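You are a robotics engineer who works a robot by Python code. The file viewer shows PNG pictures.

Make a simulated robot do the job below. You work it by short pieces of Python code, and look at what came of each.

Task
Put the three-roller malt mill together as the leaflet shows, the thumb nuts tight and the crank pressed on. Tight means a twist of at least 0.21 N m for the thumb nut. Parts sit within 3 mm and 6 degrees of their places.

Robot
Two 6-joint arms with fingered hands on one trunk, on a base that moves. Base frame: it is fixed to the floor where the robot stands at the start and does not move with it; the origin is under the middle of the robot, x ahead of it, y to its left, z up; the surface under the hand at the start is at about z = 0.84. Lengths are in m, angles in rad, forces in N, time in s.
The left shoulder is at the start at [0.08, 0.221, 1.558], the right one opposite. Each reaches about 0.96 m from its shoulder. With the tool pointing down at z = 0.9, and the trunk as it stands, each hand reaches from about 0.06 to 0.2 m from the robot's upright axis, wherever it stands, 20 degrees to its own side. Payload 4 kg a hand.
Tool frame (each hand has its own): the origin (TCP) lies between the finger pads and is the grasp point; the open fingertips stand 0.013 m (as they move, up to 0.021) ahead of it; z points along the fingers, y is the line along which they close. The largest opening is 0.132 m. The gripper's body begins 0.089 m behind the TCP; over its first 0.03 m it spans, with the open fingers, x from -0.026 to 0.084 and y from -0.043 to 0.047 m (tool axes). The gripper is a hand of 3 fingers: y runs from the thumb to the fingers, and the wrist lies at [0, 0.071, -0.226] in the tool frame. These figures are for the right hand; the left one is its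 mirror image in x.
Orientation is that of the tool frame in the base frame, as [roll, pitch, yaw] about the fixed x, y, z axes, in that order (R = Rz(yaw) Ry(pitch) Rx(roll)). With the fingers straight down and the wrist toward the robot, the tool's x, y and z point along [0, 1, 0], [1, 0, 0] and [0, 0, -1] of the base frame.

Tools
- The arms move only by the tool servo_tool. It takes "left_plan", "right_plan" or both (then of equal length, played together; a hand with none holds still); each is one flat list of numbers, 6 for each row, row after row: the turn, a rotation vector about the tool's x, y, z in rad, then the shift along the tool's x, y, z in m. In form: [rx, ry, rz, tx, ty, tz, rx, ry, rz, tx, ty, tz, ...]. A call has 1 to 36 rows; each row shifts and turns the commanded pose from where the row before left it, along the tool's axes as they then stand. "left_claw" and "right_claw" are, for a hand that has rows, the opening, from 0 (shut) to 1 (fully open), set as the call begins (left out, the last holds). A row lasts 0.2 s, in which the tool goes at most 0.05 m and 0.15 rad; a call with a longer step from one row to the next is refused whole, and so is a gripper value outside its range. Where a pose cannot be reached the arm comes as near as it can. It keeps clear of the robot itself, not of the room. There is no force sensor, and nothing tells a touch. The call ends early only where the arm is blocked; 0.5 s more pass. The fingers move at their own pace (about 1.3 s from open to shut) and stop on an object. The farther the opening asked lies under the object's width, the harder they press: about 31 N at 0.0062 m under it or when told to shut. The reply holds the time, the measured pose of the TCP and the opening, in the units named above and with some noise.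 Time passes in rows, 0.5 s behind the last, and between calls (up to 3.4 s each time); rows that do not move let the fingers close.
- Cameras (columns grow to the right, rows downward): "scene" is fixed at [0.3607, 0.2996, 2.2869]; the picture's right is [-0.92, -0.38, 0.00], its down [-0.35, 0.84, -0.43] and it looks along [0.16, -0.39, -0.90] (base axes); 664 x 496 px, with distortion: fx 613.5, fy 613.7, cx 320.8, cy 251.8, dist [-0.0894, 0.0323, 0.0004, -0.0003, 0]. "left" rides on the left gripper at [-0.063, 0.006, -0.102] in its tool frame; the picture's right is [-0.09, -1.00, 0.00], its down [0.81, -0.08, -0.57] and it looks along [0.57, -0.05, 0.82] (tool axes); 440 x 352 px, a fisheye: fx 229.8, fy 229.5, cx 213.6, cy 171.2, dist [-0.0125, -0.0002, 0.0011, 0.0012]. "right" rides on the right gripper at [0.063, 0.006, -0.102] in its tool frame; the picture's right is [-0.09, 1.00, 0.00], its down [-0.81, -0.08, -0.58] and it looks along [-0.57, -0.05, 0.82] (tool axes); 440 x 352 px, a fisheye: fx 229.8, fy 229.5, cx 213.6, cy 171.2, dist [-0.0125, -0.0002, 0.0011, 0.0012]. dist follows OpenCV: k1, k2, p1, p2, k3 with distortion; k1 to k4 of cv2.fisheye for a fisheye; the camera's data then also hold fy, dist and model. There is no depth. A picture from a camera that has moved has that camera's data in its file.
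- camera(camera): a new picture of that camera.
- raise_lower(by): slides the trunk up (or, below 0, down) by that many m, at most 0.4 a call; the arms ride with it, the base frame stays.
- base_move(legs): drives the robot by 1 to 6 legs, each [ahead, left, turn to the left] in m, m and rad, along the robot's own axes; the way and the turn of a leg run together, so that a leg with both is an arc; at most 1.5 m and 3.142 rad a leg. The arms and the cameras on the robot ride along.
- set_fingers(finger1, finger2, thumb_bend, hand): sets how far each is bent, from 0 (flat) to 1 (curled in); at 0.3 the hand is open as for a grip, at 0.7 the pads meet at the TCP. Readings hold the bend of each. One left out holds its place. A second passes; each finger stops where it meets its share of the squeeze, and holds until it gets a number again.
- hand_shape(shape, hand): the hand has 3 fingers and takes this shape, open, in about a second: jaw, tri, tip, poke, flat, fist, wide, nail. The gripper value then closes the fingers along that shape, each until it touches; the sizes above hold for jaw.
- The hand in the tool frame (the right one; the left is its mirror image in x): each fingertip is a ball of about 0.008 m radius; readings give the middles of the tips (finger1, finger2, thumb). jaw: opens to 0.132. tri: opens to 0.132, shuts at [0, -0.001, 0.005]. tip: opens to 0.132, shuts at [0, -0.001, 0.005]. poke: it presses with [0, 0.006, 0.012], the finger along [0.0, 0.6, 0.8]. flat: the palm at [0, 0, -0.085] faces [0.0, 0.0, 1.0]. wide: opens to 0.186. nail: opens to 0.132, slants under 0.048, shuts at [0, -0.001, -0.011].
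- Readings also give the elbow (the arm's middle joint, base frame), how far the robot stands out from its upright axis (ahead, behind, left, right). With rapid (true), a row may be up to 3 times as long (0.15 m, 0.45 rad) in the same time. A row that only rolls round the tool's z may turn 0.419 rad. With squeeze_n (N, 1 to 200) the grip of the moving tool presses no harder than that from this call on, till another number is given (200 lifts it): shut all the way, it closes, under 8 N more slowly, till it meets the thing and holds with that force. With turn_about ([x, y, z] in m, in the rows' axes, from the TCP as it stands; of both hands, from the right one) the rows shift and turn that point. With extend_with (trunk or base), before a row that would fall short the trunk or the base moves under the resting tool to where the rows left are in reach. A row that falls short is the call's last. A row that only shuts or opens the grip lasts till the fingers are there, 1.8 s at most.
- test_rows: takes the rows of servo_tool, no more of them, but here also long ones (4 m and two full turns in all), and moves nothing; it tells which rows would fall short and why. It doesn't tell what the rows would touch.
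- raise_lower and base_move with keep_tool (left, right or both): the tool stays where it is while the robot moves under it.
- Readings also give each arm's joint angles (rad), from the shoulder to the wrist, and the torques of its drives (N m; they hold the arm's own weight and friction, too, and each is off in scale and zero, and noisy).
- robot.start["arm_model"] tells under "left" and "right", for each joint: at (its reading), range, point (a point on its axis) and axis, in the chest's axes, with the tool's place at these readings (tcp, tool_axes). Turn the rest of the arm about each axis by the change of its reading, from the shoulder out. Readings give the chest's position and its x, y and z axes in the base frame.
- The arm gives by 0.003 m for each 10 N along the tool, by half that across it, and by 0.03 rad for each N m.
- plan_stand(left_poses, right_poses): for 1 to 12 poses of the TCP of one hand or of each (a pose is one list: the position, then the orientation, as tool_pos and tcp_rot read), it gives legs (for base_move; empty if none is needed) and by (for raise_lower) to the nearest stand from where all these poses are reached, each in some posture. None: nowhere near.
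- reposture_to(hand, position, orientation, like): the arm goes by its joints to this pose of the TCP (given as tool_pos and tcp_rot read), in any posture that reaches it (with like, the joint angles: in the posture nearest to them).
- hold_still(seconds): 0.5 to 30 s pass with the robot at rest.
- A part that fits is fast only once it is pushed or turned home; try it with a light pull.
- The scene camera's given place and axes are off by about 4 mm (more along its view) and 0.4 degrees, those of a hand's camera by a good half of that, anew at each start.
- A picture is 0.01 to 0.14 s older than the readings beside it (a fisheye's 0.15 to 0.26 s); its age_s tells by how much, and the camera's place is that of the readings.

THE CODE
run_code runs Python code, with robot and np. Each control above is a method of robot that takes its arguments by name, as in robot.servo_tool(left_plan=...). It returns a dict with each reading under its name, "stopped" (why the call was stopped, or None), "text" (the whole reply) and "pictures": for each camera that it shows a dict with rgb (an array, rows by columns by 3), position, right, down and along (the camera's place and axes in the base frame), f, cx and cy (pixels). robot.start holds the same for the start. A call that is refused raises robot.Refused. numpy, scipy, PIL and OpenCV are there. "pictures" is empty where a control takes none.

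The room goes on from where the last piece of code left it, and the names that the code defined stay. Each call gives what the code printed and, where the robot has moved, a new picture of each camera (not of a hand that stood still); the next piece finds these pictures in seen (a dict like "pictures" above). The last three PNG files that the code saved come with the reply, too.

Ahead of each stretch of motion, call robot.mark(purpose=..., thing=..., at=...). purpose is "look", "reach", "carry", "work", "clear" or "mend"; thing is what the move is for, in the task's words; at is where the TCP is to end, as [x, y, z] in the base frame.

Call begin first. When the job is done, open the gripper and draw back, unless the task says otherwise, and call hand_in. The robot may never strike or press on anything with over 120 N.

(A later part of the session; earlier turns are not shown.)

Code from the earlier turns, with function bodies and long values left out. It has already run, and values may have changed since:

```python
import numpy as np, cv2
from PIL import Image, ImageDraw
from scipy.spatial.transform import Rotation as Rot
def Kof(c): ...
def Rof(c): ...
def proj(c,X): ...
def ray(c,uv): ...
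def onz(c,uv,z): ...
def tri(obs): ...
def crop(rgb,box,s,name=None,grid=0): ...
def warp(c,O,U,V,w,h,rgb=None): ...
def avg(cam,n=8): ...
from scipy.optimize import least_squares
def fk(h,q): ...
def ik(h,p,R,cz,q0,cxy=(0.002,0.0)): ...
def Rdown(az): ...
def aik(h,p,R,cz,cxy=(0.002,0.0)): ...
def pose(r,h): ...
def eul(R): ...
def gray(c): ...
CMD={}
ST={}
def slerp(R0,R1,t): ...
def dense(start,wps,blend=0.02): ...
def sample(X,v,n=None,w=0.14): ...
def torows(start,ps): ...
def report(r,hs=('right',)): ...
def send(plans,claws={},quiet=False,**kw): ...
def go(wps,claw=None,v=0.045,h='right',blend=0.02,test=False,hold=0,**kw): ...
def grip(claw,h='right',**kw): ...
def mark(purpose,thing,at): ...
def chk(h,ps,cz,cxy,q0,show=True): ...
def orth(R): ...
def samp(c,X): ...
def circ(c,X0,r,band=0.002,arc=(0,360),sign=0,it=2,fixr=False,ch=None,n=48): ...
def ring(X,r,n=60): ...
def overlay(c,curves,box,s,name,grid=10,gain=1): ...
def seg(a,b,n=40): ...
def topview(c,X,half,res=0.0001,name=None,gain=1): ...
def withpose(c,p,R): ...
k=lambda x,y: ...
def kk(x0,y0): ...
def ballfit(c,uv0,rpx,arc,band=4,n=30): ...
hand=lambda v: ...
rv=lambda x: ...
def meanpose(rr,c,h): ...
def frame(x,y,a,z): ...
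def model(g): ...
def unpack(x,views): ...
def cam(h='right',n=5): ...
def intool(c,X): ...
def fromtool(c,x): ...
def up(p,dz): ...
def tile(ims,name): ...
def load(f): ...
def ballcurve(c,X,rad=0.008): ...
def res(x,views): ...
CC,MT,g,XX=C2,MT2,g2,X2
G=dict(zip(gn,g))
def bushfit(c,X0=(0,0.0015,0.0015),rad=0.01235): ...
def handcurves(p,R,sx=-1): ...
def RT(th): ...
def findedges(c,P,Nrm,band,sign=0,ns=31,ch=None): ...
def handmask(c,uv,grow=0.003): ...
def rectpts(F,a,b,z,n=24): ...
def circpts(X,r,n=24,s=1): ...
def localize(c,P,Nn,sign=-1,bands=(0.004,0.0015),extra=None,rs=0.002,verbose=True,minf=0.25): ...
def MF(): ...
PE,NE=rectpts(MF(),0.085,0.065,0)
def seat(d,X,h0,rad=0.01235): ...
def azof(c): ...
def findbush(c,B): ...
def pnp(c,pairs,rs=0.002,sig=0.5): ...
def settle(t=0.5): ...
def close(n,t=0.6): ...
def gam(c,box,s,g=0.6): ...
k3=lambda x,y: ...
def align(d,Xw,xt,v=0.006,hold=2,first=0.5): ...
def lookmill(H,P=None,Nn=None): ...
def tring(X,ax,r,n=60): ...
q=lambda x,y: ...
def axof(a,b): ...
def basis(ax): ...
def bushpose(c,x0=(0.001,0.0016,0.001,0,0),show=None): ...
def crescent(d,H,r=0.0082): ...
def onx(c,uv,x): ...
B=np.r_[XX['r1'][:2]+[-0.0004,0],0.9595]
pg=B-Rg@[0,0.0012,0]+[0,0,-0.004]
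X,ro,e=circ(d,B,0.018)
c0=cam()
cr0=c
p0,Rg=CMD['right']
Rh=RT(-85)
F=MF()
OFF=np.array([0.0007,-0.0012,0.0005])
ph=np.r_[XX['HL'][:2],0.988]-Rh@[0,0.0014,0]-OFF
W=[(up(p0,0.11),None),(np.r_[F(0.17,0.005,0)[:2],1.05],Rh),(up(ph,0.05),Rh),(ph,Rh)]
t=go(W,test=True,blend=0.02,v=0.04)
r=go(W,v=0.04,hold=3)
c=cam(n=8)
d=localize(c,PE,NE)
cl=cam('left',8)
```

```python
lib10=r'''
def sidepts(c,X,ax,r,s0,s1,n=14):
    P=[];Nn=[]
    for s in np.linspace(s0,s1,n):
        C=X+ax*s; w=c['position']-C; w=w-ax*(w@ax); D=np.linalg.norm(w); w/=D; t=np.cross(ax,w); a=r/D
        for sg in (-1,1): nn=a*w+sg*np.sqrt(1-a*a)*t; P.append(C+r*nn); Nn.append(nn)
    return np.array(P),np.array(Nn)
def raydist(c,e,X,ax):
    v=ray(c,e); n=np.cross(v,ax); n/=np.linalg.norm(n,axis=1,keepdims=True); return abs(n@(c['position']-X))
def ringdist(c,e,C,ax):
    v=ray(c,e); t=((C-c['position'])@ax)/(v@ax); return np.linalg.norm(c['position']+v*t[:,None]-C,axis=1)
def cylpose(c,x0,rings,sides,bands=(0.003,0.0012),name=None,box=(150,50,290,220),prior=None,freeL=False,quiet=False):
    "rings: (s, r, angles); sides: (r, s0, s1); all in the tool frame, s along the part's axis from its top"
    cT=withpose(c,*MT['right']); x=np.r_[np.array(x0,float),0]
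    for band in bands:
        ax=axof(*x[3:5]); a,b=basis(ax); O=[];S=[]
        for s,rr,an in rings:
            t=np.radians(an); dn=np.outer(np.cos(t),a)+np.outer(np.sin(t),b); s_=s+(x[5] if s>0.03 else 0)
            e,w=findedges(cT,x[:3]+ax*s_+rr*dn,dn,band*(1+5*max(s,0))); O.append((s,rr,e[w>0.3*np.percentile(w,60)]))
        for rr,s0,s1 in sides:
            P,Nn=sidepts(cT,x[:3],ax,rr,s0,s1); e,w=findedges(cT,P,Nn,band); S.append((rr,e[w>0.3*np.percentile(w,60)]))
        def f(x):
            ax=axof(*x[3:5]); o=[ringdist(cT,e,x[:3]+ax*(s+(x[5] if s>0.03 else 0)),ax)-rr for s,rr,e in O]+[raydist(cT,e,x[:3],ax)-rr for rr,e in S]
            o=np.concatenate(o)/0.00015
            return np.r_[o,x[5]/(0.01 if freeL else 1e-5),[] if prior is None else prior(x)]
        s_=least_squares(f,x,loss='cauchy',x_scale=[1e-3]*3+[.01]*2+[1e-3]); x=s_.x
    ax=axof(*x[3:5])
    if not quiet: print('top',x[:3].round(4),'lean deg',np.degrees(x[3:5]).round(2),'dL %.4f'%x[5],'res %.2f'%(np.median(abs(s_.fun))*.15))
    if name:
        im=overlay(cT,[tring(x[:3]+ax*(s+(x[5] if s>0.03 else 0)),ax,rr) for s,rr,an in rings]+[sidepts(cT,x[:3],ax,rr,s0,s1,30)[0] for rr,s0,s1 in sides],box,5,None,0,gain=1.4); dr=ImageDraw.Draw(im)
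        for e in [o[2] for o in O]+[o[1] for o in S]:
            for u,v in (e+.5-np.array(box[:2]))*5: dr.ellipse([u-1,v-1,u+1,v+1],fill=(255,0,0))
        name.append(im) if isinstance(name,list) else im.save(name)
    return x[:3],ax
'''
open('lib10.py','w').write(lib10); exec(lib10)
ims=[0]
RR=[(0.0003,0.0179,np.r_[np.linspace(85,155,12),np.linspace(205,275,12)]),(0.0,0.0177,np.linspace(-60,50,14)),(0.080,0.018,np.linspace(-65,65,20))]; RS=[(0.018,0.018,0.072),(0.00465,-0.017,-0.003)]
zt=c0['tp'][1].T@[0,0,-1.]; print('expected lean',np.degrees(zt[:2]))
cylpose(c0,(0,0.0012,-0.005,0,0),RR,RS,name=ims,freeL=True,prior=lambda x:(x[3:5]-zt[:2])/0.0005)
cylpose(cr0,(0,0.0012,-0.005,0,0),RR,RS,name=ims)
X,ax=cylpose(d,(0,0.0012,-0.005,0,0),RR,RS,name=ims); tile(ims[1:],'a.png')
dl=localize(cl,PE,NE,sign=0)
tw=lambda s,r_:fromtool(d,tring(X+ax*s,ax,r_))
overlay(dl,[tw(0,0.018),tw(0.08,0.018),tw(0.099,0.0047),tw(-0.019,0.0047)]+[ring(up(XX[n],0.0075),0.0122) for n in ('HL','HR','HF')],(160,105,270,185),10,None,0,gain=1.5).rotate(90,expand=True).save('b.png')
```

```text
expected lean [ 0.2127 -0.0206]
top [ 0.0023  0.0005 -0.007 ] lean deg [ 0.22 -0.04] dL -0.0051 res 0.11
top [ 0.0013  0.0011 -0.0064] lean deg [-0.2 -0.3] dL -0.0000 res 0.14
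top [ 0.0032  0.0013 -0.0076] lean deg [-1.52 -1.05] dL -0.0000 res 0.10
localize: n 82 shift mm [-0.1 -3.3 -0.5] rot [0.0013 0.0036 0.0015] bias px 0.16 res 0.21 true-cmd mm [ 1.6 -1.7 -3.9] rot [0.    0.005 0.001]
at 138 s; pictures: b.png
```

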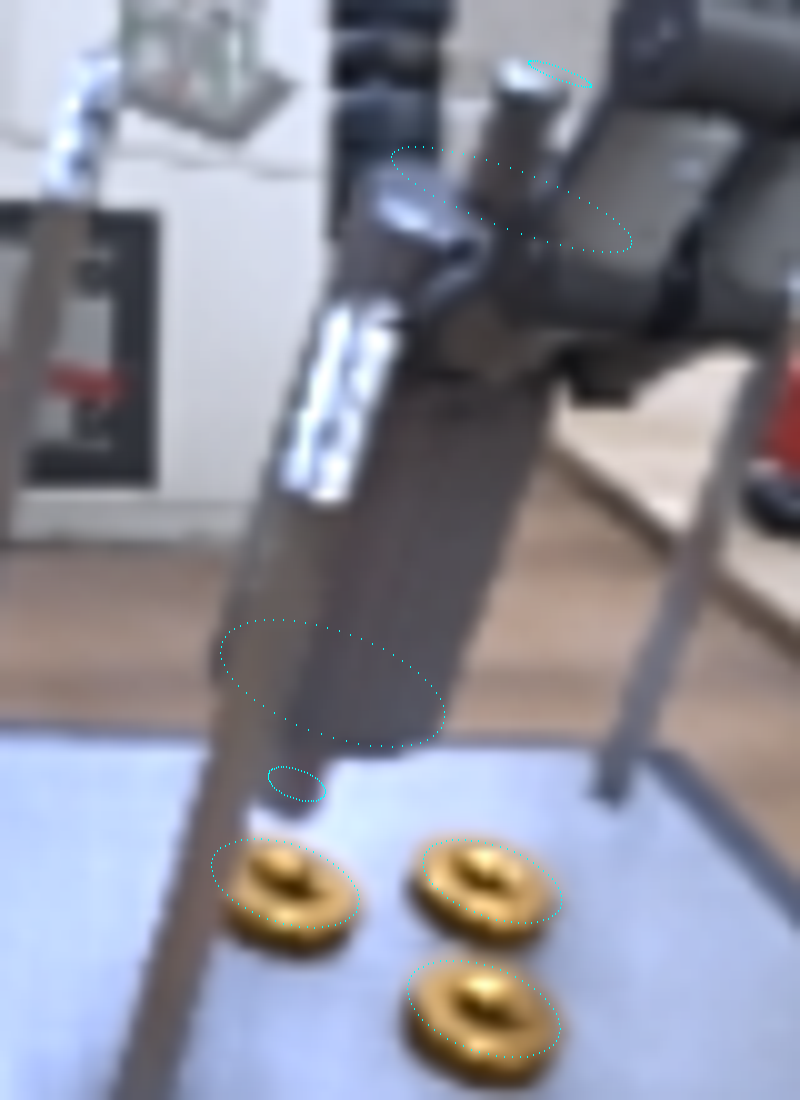

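```python
for rr in (0.0183,0.0186):
    ims=[0]
    RR=[(0.0005,rr-0.0001,np.r_[np.linspace(85,155,12),np.linspace(205,275,12)]),(0.0,rr-0.0005,np.linspace(-60,50,14)),(0.079,rr,np.linspace(-65,65,20))]; RS=[(rr,0.018,0.072),(0.00475,-0.017,-0.003)]
    cylpose(c0,(0,0.0012,-0.005,0,0),RR,RS,name=ims,freeL=True,prior=lambda x:(x[3:5]-zt[:2])/0.0005)
    cylpose(cr0,(0,0.0012,-0.005,0,0),RR,RS,name=ims)
    X,ax=cylpose(d,(0,0.0012,-0.005,0,0),RR,RS,name=ims); print('tip',X+ax*0.099)
tile(ims[1:],'a.png')
overlay(dl,[tw(0,rr),tw(0.079,rr),tw(0.099,0.0047),tw(-0.019,0.0047)]+[ring(up(XX[n],0.0075),0.0122) for n in ('HL','HR','HF')],(160,105,270,185),10,None,0,gain=1.5).rotate(90,expand=True).save('b.png')
```

```text
top [ 0.0003  0.0005 -0.0046] lean deg [0.23 0.08] dL 0.0001 res 0.14
top [ 0.0007  0.0011 -0.0054] lean deg [-0.04 -0.4 ] dL -0.0000 res 0.12
top [ 0.0024  0.0013 -0.0064] lean deg [-1.33 -1.07] dL 0.0000 res 0.11
tip [ 0.0001 -0.0006  0.0925]
top [-0.0007  0.0003 -0.0032] lean deg [ 1.88 -0.12] dL -0.0063 res 0.15
top [-0.0002  0.001  -0.004 ] lean deg [ 0.1  -0.46] dL -0.0000 res 0.14
top [ 0.0014  0.0012 -0.0049] lean deg [-1.19 -1.04] dL 0.0000 res 0.10
tip [-0.0007 -0.0006  0.0941]
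at 138 s; pictures: b.png
```

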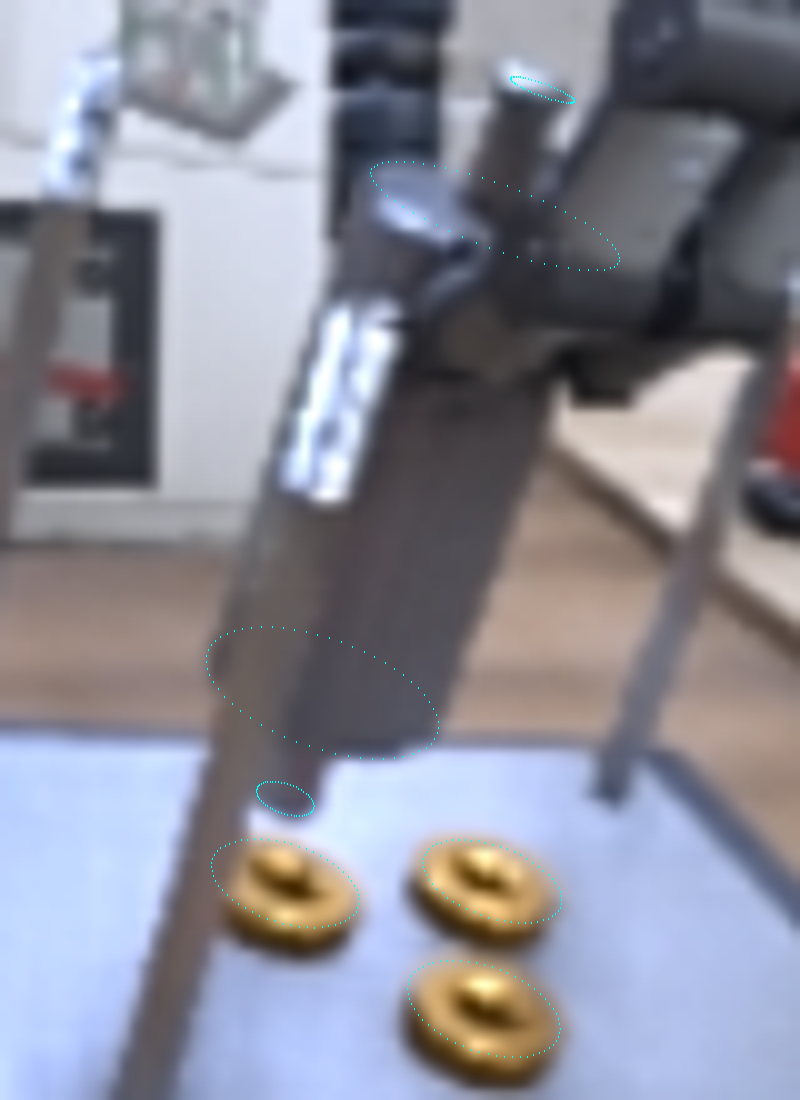

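```python
rr=0.0185
RR=[(0.0005,rr-0.0001,np.r_[np.linspace(85,155,12),np.linspace(205,275,12)]),(0.0,rr-0.0005,np.linspace(-60,50,14)),(0.079,rr,np.linspace(-65,65,20))]; RS=[(rr,0.018,0.072),(0.00475,-0.017,-0.003)]
BU={}
for n in ('HR','HF'):
    Xb,ro,e=circ(d,up(XX[n],0.0075),0.0121,ch=(-1,-.3,1.3)); Xi,ri,e2=circ(d,up(XX[n],0.007),0.006,sign=1,band=0.0015); BU[n]=np.r_[(Xb[:2]+Xi[:2])/2,G['mz']+0.0075]; print(n,((Xb-XX[n])*1000).round(1),((Xi-XX[n])*1000).round(1),ro,ri)
BU['HL']=up(XX['HL'],0.0075)
def place(d,xt,ax,Xw,v=0.006,hold=3,gain=1.0,first=0.4,send_=True):
    p,R=d['tp']; p0,Rc_=CMD['right']; Q=np.eye(3)
    if ax is not None:
        a=R@ax; k_=np.cross(a,[0,0,-1.]); Q=Rot.from_rotvec(gain*k_).as_matrix()
    xt=np.array(xt); dp=np.array(Xw)-(p+R@xt); P0=p0+Rc_@xt; R1=Q@Rc_
    print('tip moves mm',(dp*1000).round(1),'turn deg %.2f'%np.degrees(Rot.from_matrix(Q).magnitude()))
    W=[(P0+dp*[1,1,first]-R1@xt,R1),(P0+dp-R1@xt,R1)] if abs(dp[2])>0.004 else [(P0+dp-R1@xt,R1)]
    return go(W,v=v,blend=0.002,hold=hold)
def lookroller(H,x0=(0.001,0.0012,-0.005,-0.02,-0.02),L=0.099,lb=(160,105,270,185)):
    c=cam(n=8); d=localize(c,PE,NE); ims=[]; X,ax=cylpose(d,x0,RR,RS,name=ims); tip=X+ax*L
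    print('tip - bore mm (world)',((fromtool(d,tip)-H)*1000).round(1),'lean world deg',np.degrees((d['tp'][1]@ax)[:2]).round(2))
    cl=cam('left',6); v=withpose(cl,dl['position'],Rof(dl)); tw=lambda s,r_:fromtool(d,tring(X+ax*s,ax,r_))
    ims.append(overlay(v,[tw(0,rr),tw(0.079,rr),tw(L,0.0047),ring(H,0.0122)],lb,7.7,None,0,gain=1.5).rotate(90,expand=True)); tile(ims,'a.png')
    return d,X,ax,tip
X,ax=cylpose(d,(0,0.0012,-0.005,0,0),RR,RS); tip=X+ax*0.099
mark('carry','idler roller',up(BU['HL'],0.075))
place(d,tip,ax,up(BU['HL'],0.003)); d,X,ax,tip=lookroller(BU['HL'])
```

```text
HR [1.5 0.4 7.5] [1.7 0.7 7. ] 0.011879927804969702 0.006457007660665306
HF [-0.3  0.6  7.5] [-0.3  1.1  7. ] 0.012041091202837839 0.006386903155562518
top [ 0.0017  0.0012 -0.0054] lean deg [-1.22 -1.05] dL 0.0000 res 0.10
tip moves mm [ -3.8  -0.  -11.9] turn deg 1.85
t139.0 right [0.7229 0.0016 0.9763] err mm [ 1.6 -0.6  0.7] rot [-0.002 -0.001 -0.001] w 0.03 q [-0.36, 0.459, 0.0, 1.447, -0.62, -1.604, -2.103] stopped None
localize: n 34 shift mm [-0.1  0.1 -0.3] rot [-0.0002  0.0002  0.0008] bias px 0.02 res 0.09 true-cmd mm [ 0.9 -0.3  0.8] rot [-0.003 -0.001  0.   ]
top [ 0.0018  0.0011 -0.0055] lean deg [-1.83 -1.02] dL -0.0000 res 0.10
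tip - bore mm (world) [-1.   0.   2.2] lean world deg [0.25 0.54]
at 139 s; pictures: scene, right, a.png
```

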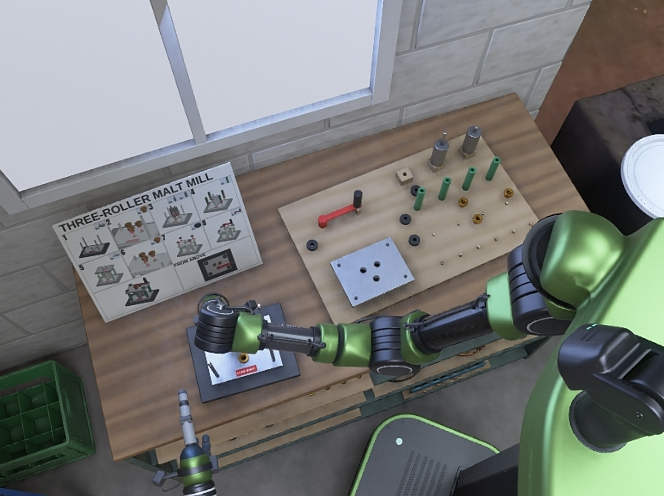

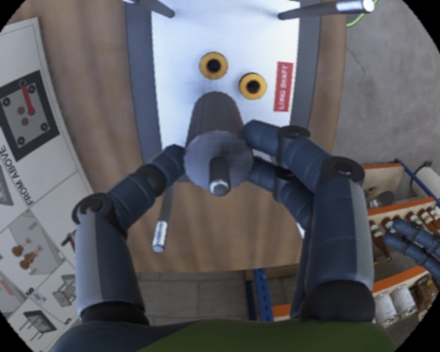

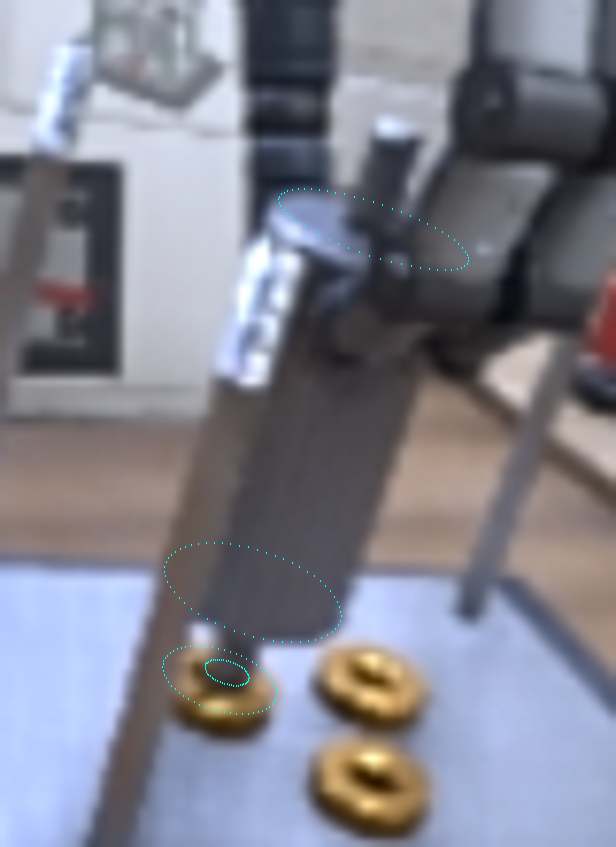

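```python
p0,Rc_=CMD['right']
r=go([(p0+[0.0007,0,-0.001],None),(p0+[0.0007,0,-0.011],None)],v=0.003,blend=0.001,hold=2); print(r['right_fingertips'],r['right_joint torques']); d,X,ax,tip=lookroller(BU['HL'])
```

```text
t140.7 right [0.7235 0.0019 0.9653] err mm [ 1.5 -0.3  0.7] rot [-0.002 -0.001 -0.001] w 0.03 q [-0.36, 0.456, 0.0, 1.419, -0.62, -1.58, -2.086] stopped None
[[0.0118, 0.0227, 0.0053], [-0.0119, 0.0209, 0.005], [0.0001, -0.023, 0.0029]] [0.5, 21.06, 0.7, 10.06, -0.93, 0.17, 0.01]
localize: n 32 shift mm [-0.2  0.3 -0.2] rot [ 0.0001 -0.      0.0011] bias px -0.00 res 0.10 true-cmd mm [1.8 0.3 0.5] rot [-0.003 -0.001 -0.   ]
top [ 0.0017  0.0011 -0.0055] lean deg [-1.76 -0.99] dL -0.0000 res 0.10
tip - bore mm (world) [ 0.5  0.6 -9.1] lean world deg [0.18 0.5 ]
at 141 s; pictures: scene, right, a.png
```

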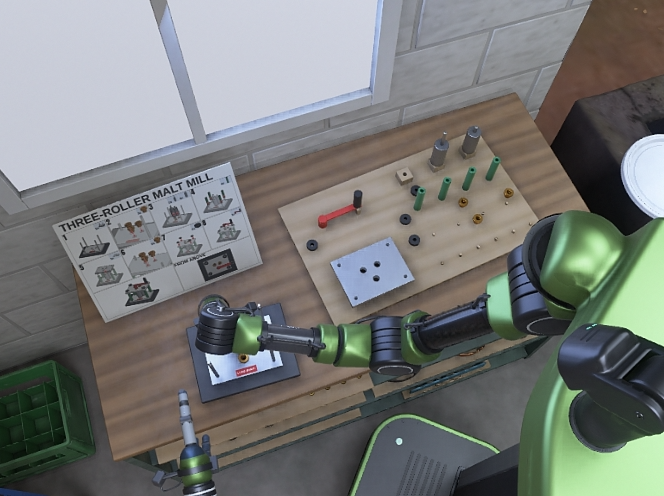

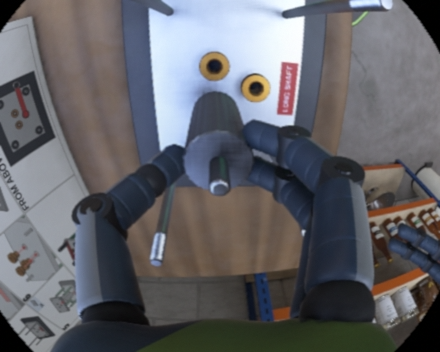

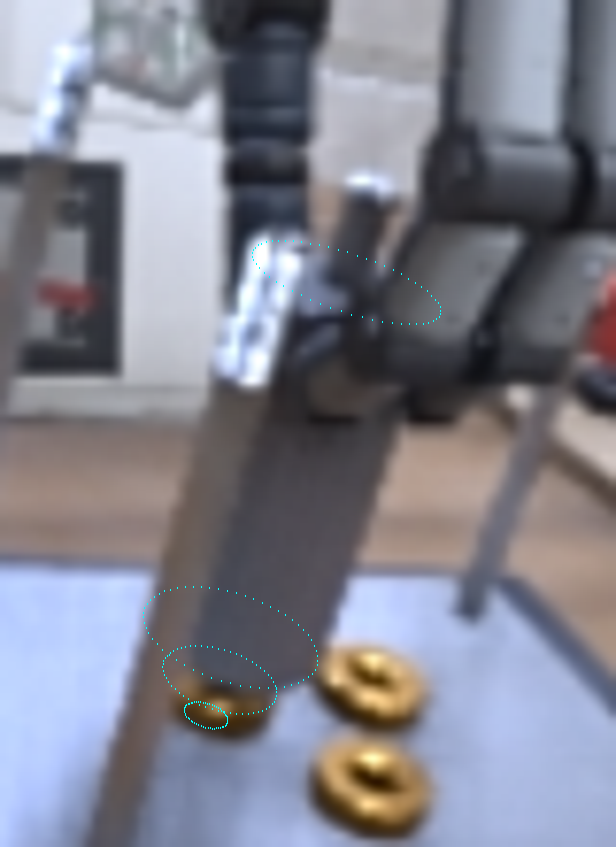

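```python
p0,Rc_=CMD['right']
r=go([(up(p0,-0.012),None)],v=0.004,hold=1); print(r['right_joint torques']); d,X,ax,tip=lookroller(BU['HL'])
mark('clear','idler roller',up(p0,0.03))
r=grip(0.38); r=go([(up(p0,0.03),None)],v=0.02,hold=3)
c=cam(n=8); d=localize(c,PE,NE); ims=[]
x0=intool(d,up(BU['HL'],0.0795)); X,ax=cylpose(d,(*x0,-0.02,-0.02),RR,RS,name=ims,box=(150,30,290,200)); print('top world - bush',((fromtool(d,X)-BU['HL'])*1000).round(1),'lean',np.degrees((d['tp'][1]@ax)[:2]))
cl=cam('left',6); ims.append(gam(cl,(160,105,270,185),7.7).rotate(90,expand=True)); tile(ims,'a.png')
```

```text
t142.0 right [0.7231 0.0016 0.9577] err mm [ 1.1 -0.6  5.1] rot [-0.    -0.004 -0.001] w 0.0299 q [-0.358, 0.452, 0.0, 1.396, -0.62, -1.557, -2.07] stopped None
[0.54, 18.41, 0.16, 7.44, -0.49, 0.13, 0.12]
localize: n 33 shift mm [-0.1  0.1  0.2] rot [-0.0002  0.0003  0.    ] bias px 0.01 res 0.08 true-cmd mm [ 1.1 -0.6  4.4] rot [-0.002 -0.003 -0.   ]
top [ 0.0016  0.0011 -0.0052] lean deg [-1.44 -0.9 ] dL -0.0000 res 0.11
tip - bore mm (world) [ -0.5  -0.4 -17.5] lean world deg [-0.01  0.37]
t143.2 right [0.7245 0.0022 0.9538] err mm [2.5 0.  1.2] rot [-0.    -0.002  0.001] w 0.0501 q [-0.358, 0.452, 0.0, 1.388, -0.62, -1.553, -2.066] stopped None
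t144.7 right [0.7222 0.003  0.9966] err mm [0.2 0.8 2. ] rot [-0.    -0.002  0.001] w 0.0502 q [-0.36, 0.478, 0.0, 1.473, -0.621, -1.642, -2.131] stopped None
localize: n 52 shift mm [ 0.4 -1.  -0.4] rot [ 0.0003  0.0019 -0.0005] bias px 0.01 res 0.14 true-cmd mm [ 1.4 -0.   1.3] rot [-0.002  0.    -0.001]
top [0.002  0.0002 0.0322] lean deg [-2.17 -1.24] dL 0.0000 res 0.12
top world - bush [-1.  -1.4 83. ] lean [0.5645 0.6494]
at 145 s; pictures: scene, right, a.png
```

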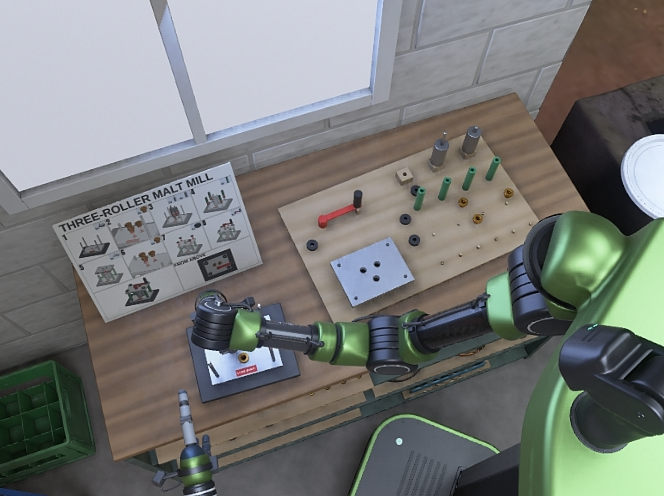

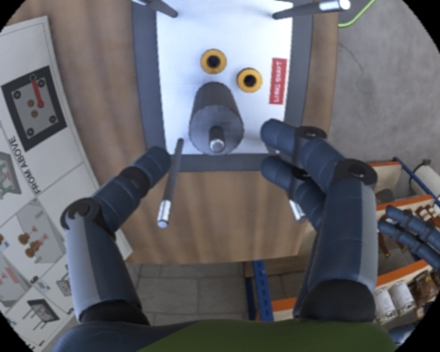

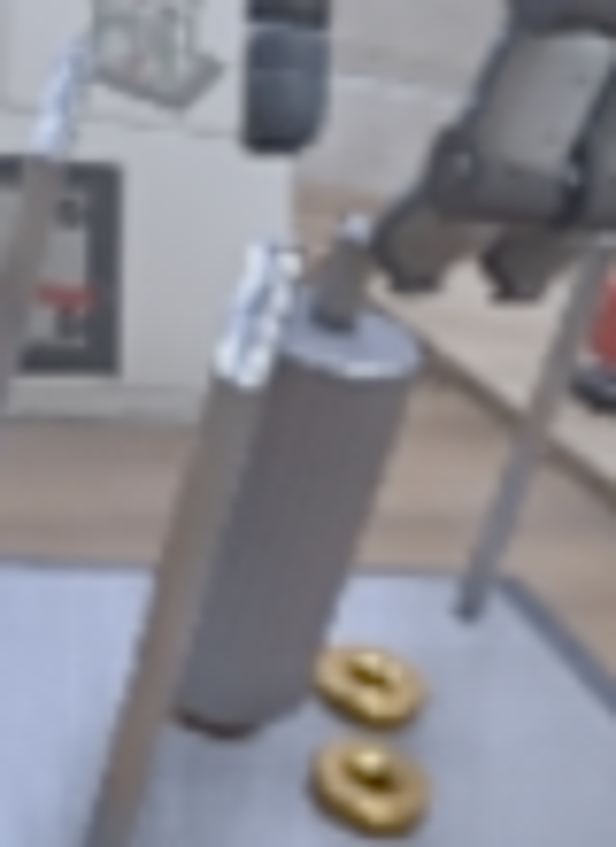

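```python
cl=cam('left',16); v=withpose(cl,dl['position'],Rof(dl))
H=XX['HL']; cur=[ring(up(H,0.088),0.0185),ring(up(H,0.008),0.0185),ring(up(H,0.107),0.0047),ring(up(H,0.0),0.0122)]+[ring(XX[n],0.004) for n in ('TFL','TBL','TFR','TBR')]
a=overlay(v,cur,(160,105,255,175),11,None,0,gain=1.6).rotate(90,expand=True)
b=overlay(d,cur,(170,70,260,170),10,None,0,gain=1.6); tile([a,b],'a.png')
```

```text
at 145 s; pictures: a.png
```

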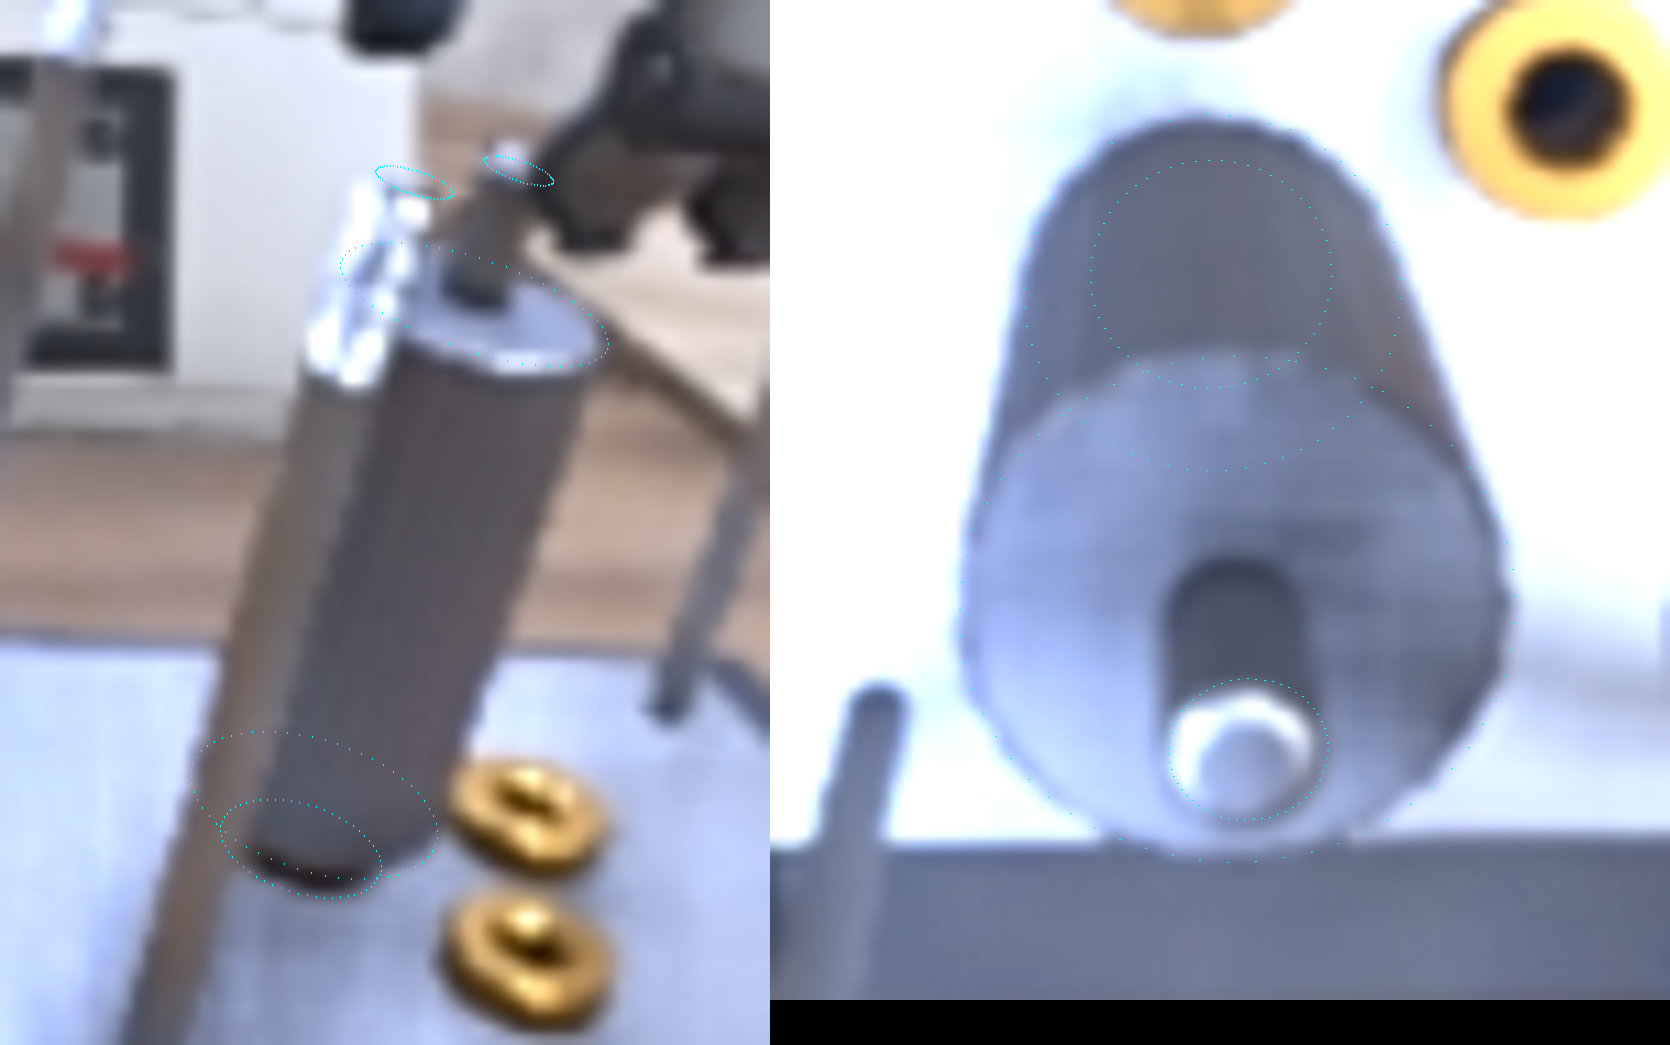

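```python
rr=0.0188
RR=[(0.0005,rr-0.0001,np.r_[np.linspace(85,155,12),np.linspace(205,275,12)]),(0.0,rr-0.0008,np.linspace(-60,50,14)),(0.080,rr,np.linspace(-65,65,20))]; RS=[(rr,0.018,0.072),(0.00475,-0.017,-0.003)]
B=np.array([0.4310,-0.6782,0.960]); Rg=Rdown(85); pg=B-Rg@[0,0.0012,0]+[0,0,-0.005]; p0=CMD['right'][0]
W=[(np.r_[p0[:2],1.045],None),(np.array([0.59,-0.33,1.05]),Rdown(112)),(up(pg,0.095),Rg),(up(pg,0.022),Rg)]
t=go(W,test=True,blend=0.025); assert 'short' not in t['text']
mark('reach','long-shaft roller',pg)
r=go(W,claw=0.45,hold=2,blend=0.025)
c=cam(); X,ro,e=circ(c,B,0.018,band=0.004); print(X,ro,e,intool(c,X))
overlay(c,[ring(X,ro),ring(up(X,-0.08),ro),ring(up(X,0.051),0.005)]+[XX[n] for n in ('nut2','nut3','nut4','s1','s2','s3','r3','knob')],(0,0,440,300),3,'a.png',20,gain=1.3)
```

```text
21 every row is in reach
right fingertips at the last pose, as now bent (base frame): [[0.423, -0.645, 0.971], [0.447, -0.647, 0.972], [0.429, -0.713, 0.973]]
t150.3 right [ 0.4311 -0.6795  0.9788] err mm [ 0.2 -0.1  1.8] rot [ 0.001 -0.005  0.002] w 0.0593 q [1.066, 0.471, 0.0, 1.428, -0.375, -1.304, -2.562] stopped None
[ 0.4311 -0.6785  0.96  ] 0.01816163043629664 0.1941223340324551 [-0.0002  0.0013  0.0191]
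at 150 s; pictures: scene, right, a.png
```

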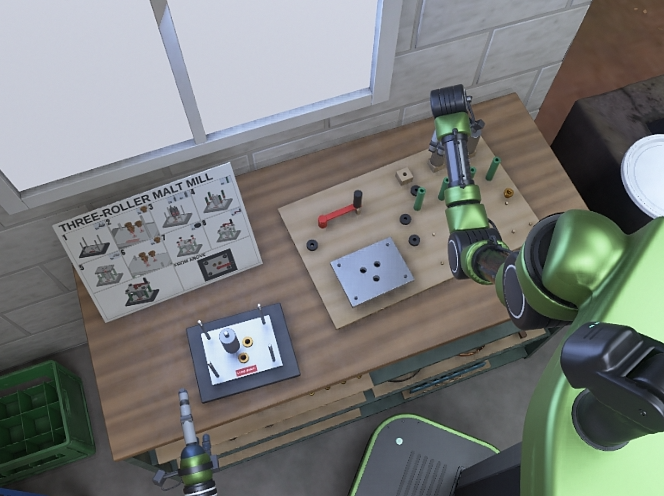

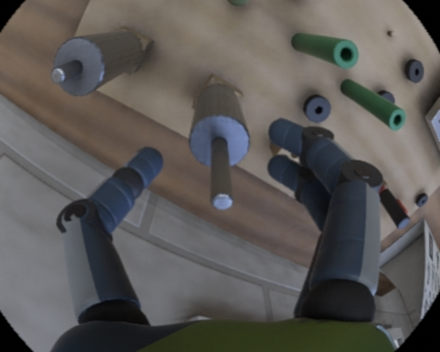

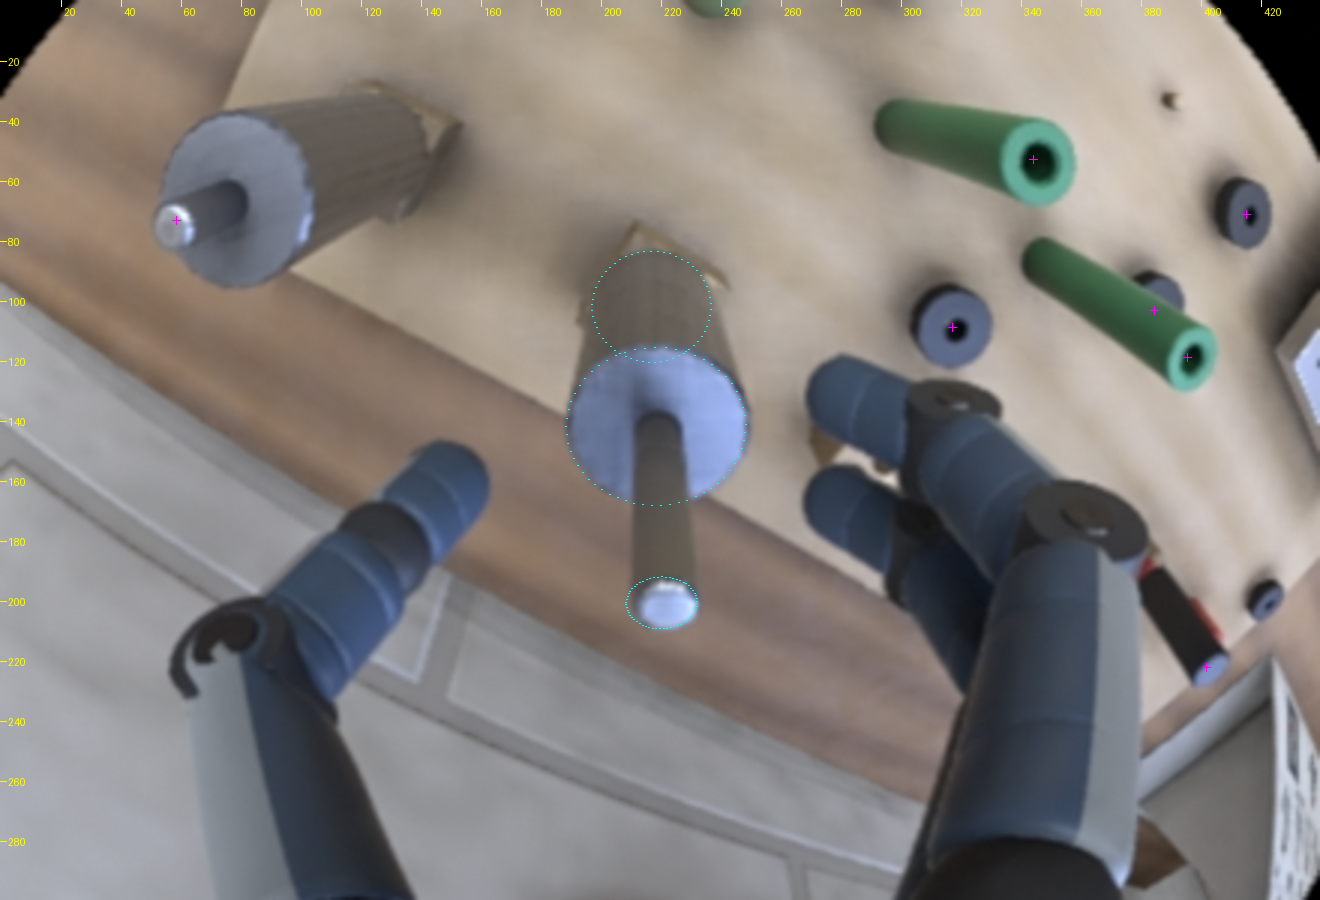

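```python
d=pnp(c,[(XX['nut3'],k3(1250,216)),(XX['nut4'],k3(957,330)),(XX['s1'],k3(1192,359)),(XX['s2'],k3(1038,162)),(XX['nut1'],k3(1269,604)),(XX['knob'],k3(1211,669)),(XX['r2'],k3(666,607))])
X,ro,e=circ(d,B,0.018); print(X,ro,e,intool(d,X)); print('r3',circ(d,np.r_[XX['r3'][:2],0.960],0.018,band=0.004))
align(d,X,[0.0001,0.0012,-0.0048],v=0.012,hold=0)
close(25); c=cam(); X,ax=cylpose(c,(0,0.0012,-0.005,0,0),RR,RS)
p0,Rg=CMD['right']; Rh=RT(-114); F=MF(); OFF=np.array([0.0012,-0.0003,0.001])
away=(XX['HF']-XX['HL']); away/=np.linalg.norm(away)
ph=np.r_[XX['HF'][:2],0.986]+0.005*away-Rh@[0,0.0014,0]-OFF
W=[(up(p0,0.11),None),(np.r_[F(0.17,0.0,0)[:2],1.04],RT(-100)),(np.r_[F(0.05,-0.012,0)[:2],1.03],RT(-105)),(up(ph,0.025),Rh),(ph,Rh)]
t=go(W,test=True,blend=0.015,v=0.04)
assert ST['r']['right_grip_width']>0.027 and 'short' not in t['text']
mark('carry','long-shaft roller',ph)
r=go([(up(p0,0.024),None)],v=0.012,quiet=True)
r=go(W,v=0.04,blend=0.015,hold=3); print(r['right_fingertips'])
d,X,ax,tip=lookroller(BU['HF'],x0=(0.0005,0.0012,-0.005,0,0),lb=(145,115,260,195))
```

```text
pnp shift [-0.3  0.1 -1.8] [-0.0009 -0.0001 -0.0023] res [-0.  -0.4 -0.6 -0.1  0.1  0.3 -0.1 -0.3 -0.2  0.5 -0.3  0.3  0.3 -0. ] true-cmd [-0.4 -0.5  0.3]
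[ 0.4299 -0.6785  0.96  ] 0.0178921976083909 0.14821701204609933 [0.0007 0.0014 0.0173]
r3 (array([ 0.3635, -0.7492,  0.96  ]), np.float64(0.018008694335860775), np.float64(0.13754777530750023))
move mm [ -0.6   0.2 -22.1]
t151.5 right [ 0.4323 -0.6795  0.9559] err mm [ 2.  -0.3  1. ] rot [ 0.001 -0.005  0.002] w 0.0593 q [1.063, 0.461, 0.0, 1.377, -0.384, -1.25, -2.536] stopped None
w 0.0306 [[0.0126, 0.0234, 0.0047], [-0.0118, 0.022, 0.0057], [-0.0002, -0.0226, 0.0025]]
top [ 0.0007  0.0006 -0.0038] lean deg [ 0.07 -0.09] dL -0.0000 res 0.20
24 every row is in reach
right fingertips at the last pose, as now bent (base frame): [[0.664, 0.037, 0.981], [0.687, 0.042, 0.981], [0.687, -0.005, 0.983]]
t162.1 right [0.6814 0.017  0.986 ] err mm [ 1.6 -0.2  1. ] rot [0.001 0.    0.001] w 0.0306 q [-0.428, 0.452, 0.0, 1.482, -0.752, -1.95, -1.688] stopped None
[[0.0126, 0.0234, 0.0047], [-0.0115, 0.0214, 0.0047], [-0.0002, -0.0226, 0.0025]]
localize: n 53 shift mm [-1.4  0.1 -0.8] rot [-0.0002  0.0005  0.    ] bias px 0.03 res 0.04 true-cmd mm [-0.3 -0.4  1.3] rot [-0.002  0.001  0.   ]
top [ 0.0004  0.0009 -0.0014] lean deg [-1.04 -1.21] dL -0.0000 res 0.13
tip - bore mm (world) [-3.9 -1.4  8. ] lean world deg [ 1.27 -1.  ]
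at 162 s; pictures: scene, right, a.png
```

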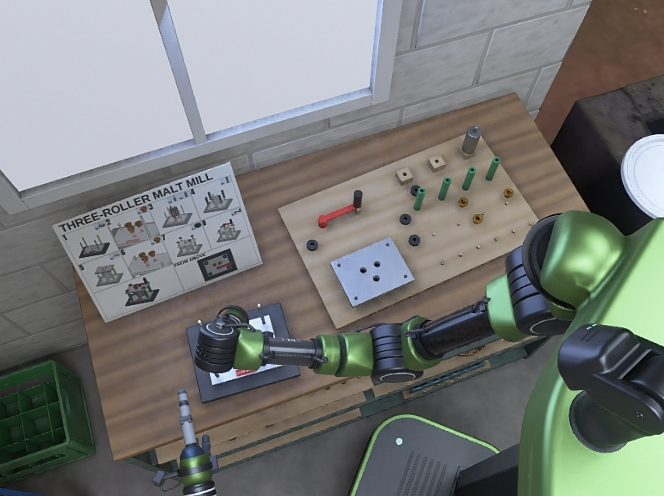

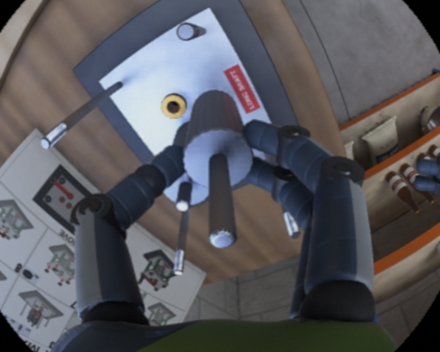

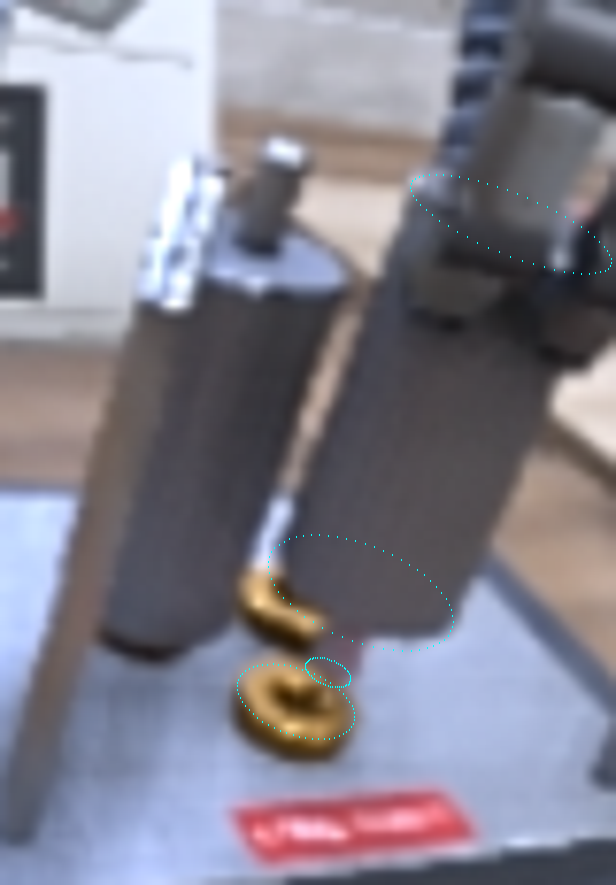

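```python
rr=0.0186
RR=[(0.0005,rr-0.0001,np.r_[np.linspace(85,155,12),np.linspace(205,275,12)]),(0.0,rr-0.0007,np.linspace(-60,50,14)),(0.080,rr,np.linspace(-65,65,20))]; RS=[(rr,0.018,0.072),(0.00475,-0.045,-0.003)]
X,ax=cylpose(d,(0.0005,0.001,-0.003,-0.018,-0.02),RR,RS,name='b.png',box=(150,60,290,260)); tip=X+ax*0.099
place(d,tip,ax,up(BU['HF'],0.002)); d,X,ax,tip=lookroller(BU['HF'],x0=(*X,-0.018,-0.02),lb=(145,115,260,195))
```

```text
top [ 0.0009  0.0009 -0.0024] lean deg [-1.1  -1.19] dL -0.0000 res 0.13
tip moves mm [ 4.4  1.4 -7. ] turn deg 1.64
t163.6 right [0.687  0.017  0.9805] err mm [0.6 0.  2.5] rot [-0.003 -0.006  0.002] w 0.0306 q [-0.415, 0.473, 0.0, 1.433, -0.726, -1.932, -1.679] stopped None
localize: n 50 shift mm [-0.6 -0.7 -0.7] rot [-0.     -0.     -0.0005] bias px 0.01 res 0.04 true-cmd mm [-0.1 -1.   1.6] rot [-0.003 -0.005  0.001]
top [ 0.0011  0.0009 -0.0025] lean deg [-1.14 -1.2 ] dL -0.0000 res 0.18
tip - bore mm (world) [ 0.7 -0.9  2.4] lean world deg [ 0.38 -0.09]
at 164 s; pictures: scene, right, b.png, a.png
```

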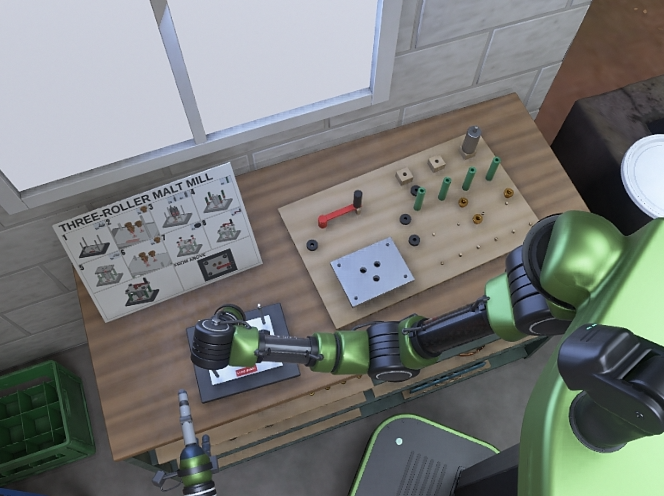

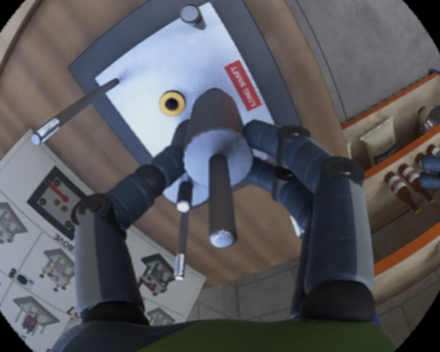

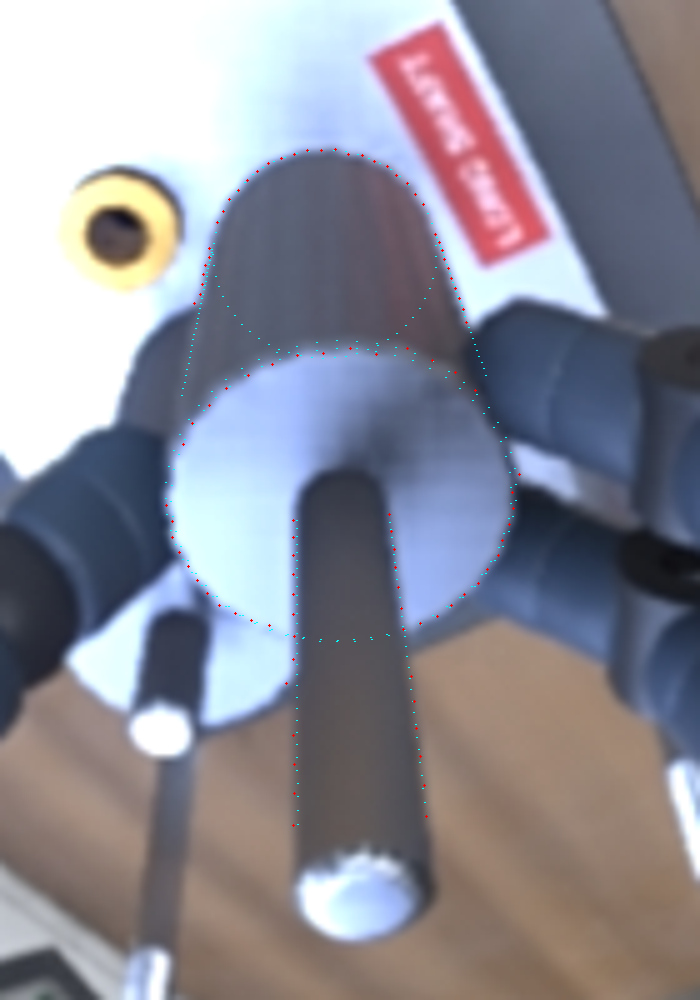

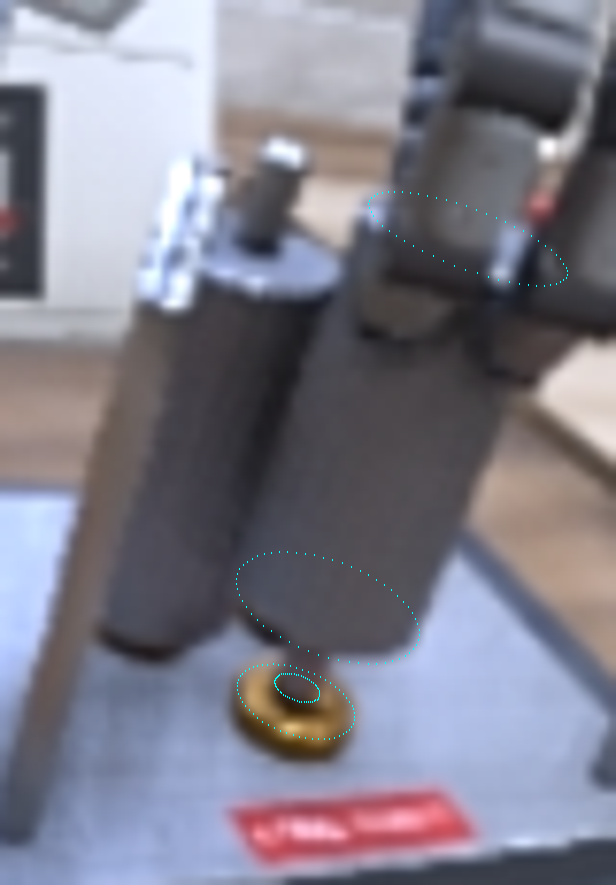

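```python
p0,Rc_=CMD['right']; p1=p0+[-0.0002,0.0007,0]
r=go([(up(p1,-0.001),None),(up(p1,-0.012),None)],v=0.003,blend=0.001,hold=1); print(r['right_joint torques']); d,X,ax,tip=lookroller(BU['HF'],x0=(*X,-0.018,-0.02),lb=(145,115,260,195))
if (fromtool(d,tip)-BU['HF'])[2]<-0.007:
    p0=CMD['right'][0]; r=go([(up(p0,-0.0105),None)],v=0.004,hold=1); print(r['right_joint torques']); d,X,ax,tip=lookroller(BU['HF'],x0=(*X,-0.018,-0.02),lb=(145,115,260,195))
```

```text
t165.2 right [0.6873 0.0179 0.9681] err mm [1.1 0.2 2.1] rot [-0.003 -0.006  0.002] w 0.031 q [-0.417, 0.464, 0.0, 1.41, -0.717, -1.909, -1.656] stopped None
[0.66, 20.22, 0.49, 8.78, -0.81, -0.11, 0.09]
localize: n 46 shift mm [-0.8 -0.8  0.2] rot [-0.0002  0.0002  0.0003] bias px -0.01 res 0.04 true-cmd mm [-0.5 -0.6  2.5] rot [-0.005 -0.006  0.001]
top [ 0.001   0.0007 -0.0023] lean deg [-1.45 -0.97] dL -0.0000 res 0.13
tip - bore mm (world) [ 0.7  0.4 -8.9] lean world deg [0.65 0.13]
t166.4 right [0.6874 0.0177 0.9577] err mm [1.2 0.  2.2] rot [-0.003 -0.006  0.002] w 0.031 q [-0.415, 0.461, 0.0, 1.389, -0.712, -1.89, -1.639] stopped None
[0.64, 21.07, 0.21, 8.88, -0.75, -0.21, 0.13]
localize: n 49 shift mm [-1.8 -1.1  1.3] rot [ 0.001  -0.0001  0.0001] bias px 0.11 res 0.05 true-cmd mm [-0.6 -1.2  3.8] rot [-0.003 -0.006  0.001]
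top [ 0.0015  0.0007 -0.0034] lean deg [-1.71 -1.03] dL -0.0000 res 0.12
tip - bore mm (world) [  0.6  -0.1 -16.9] lean world deg [0.94 0.22]
at 166 s; pictures: scene, right, a.png
```

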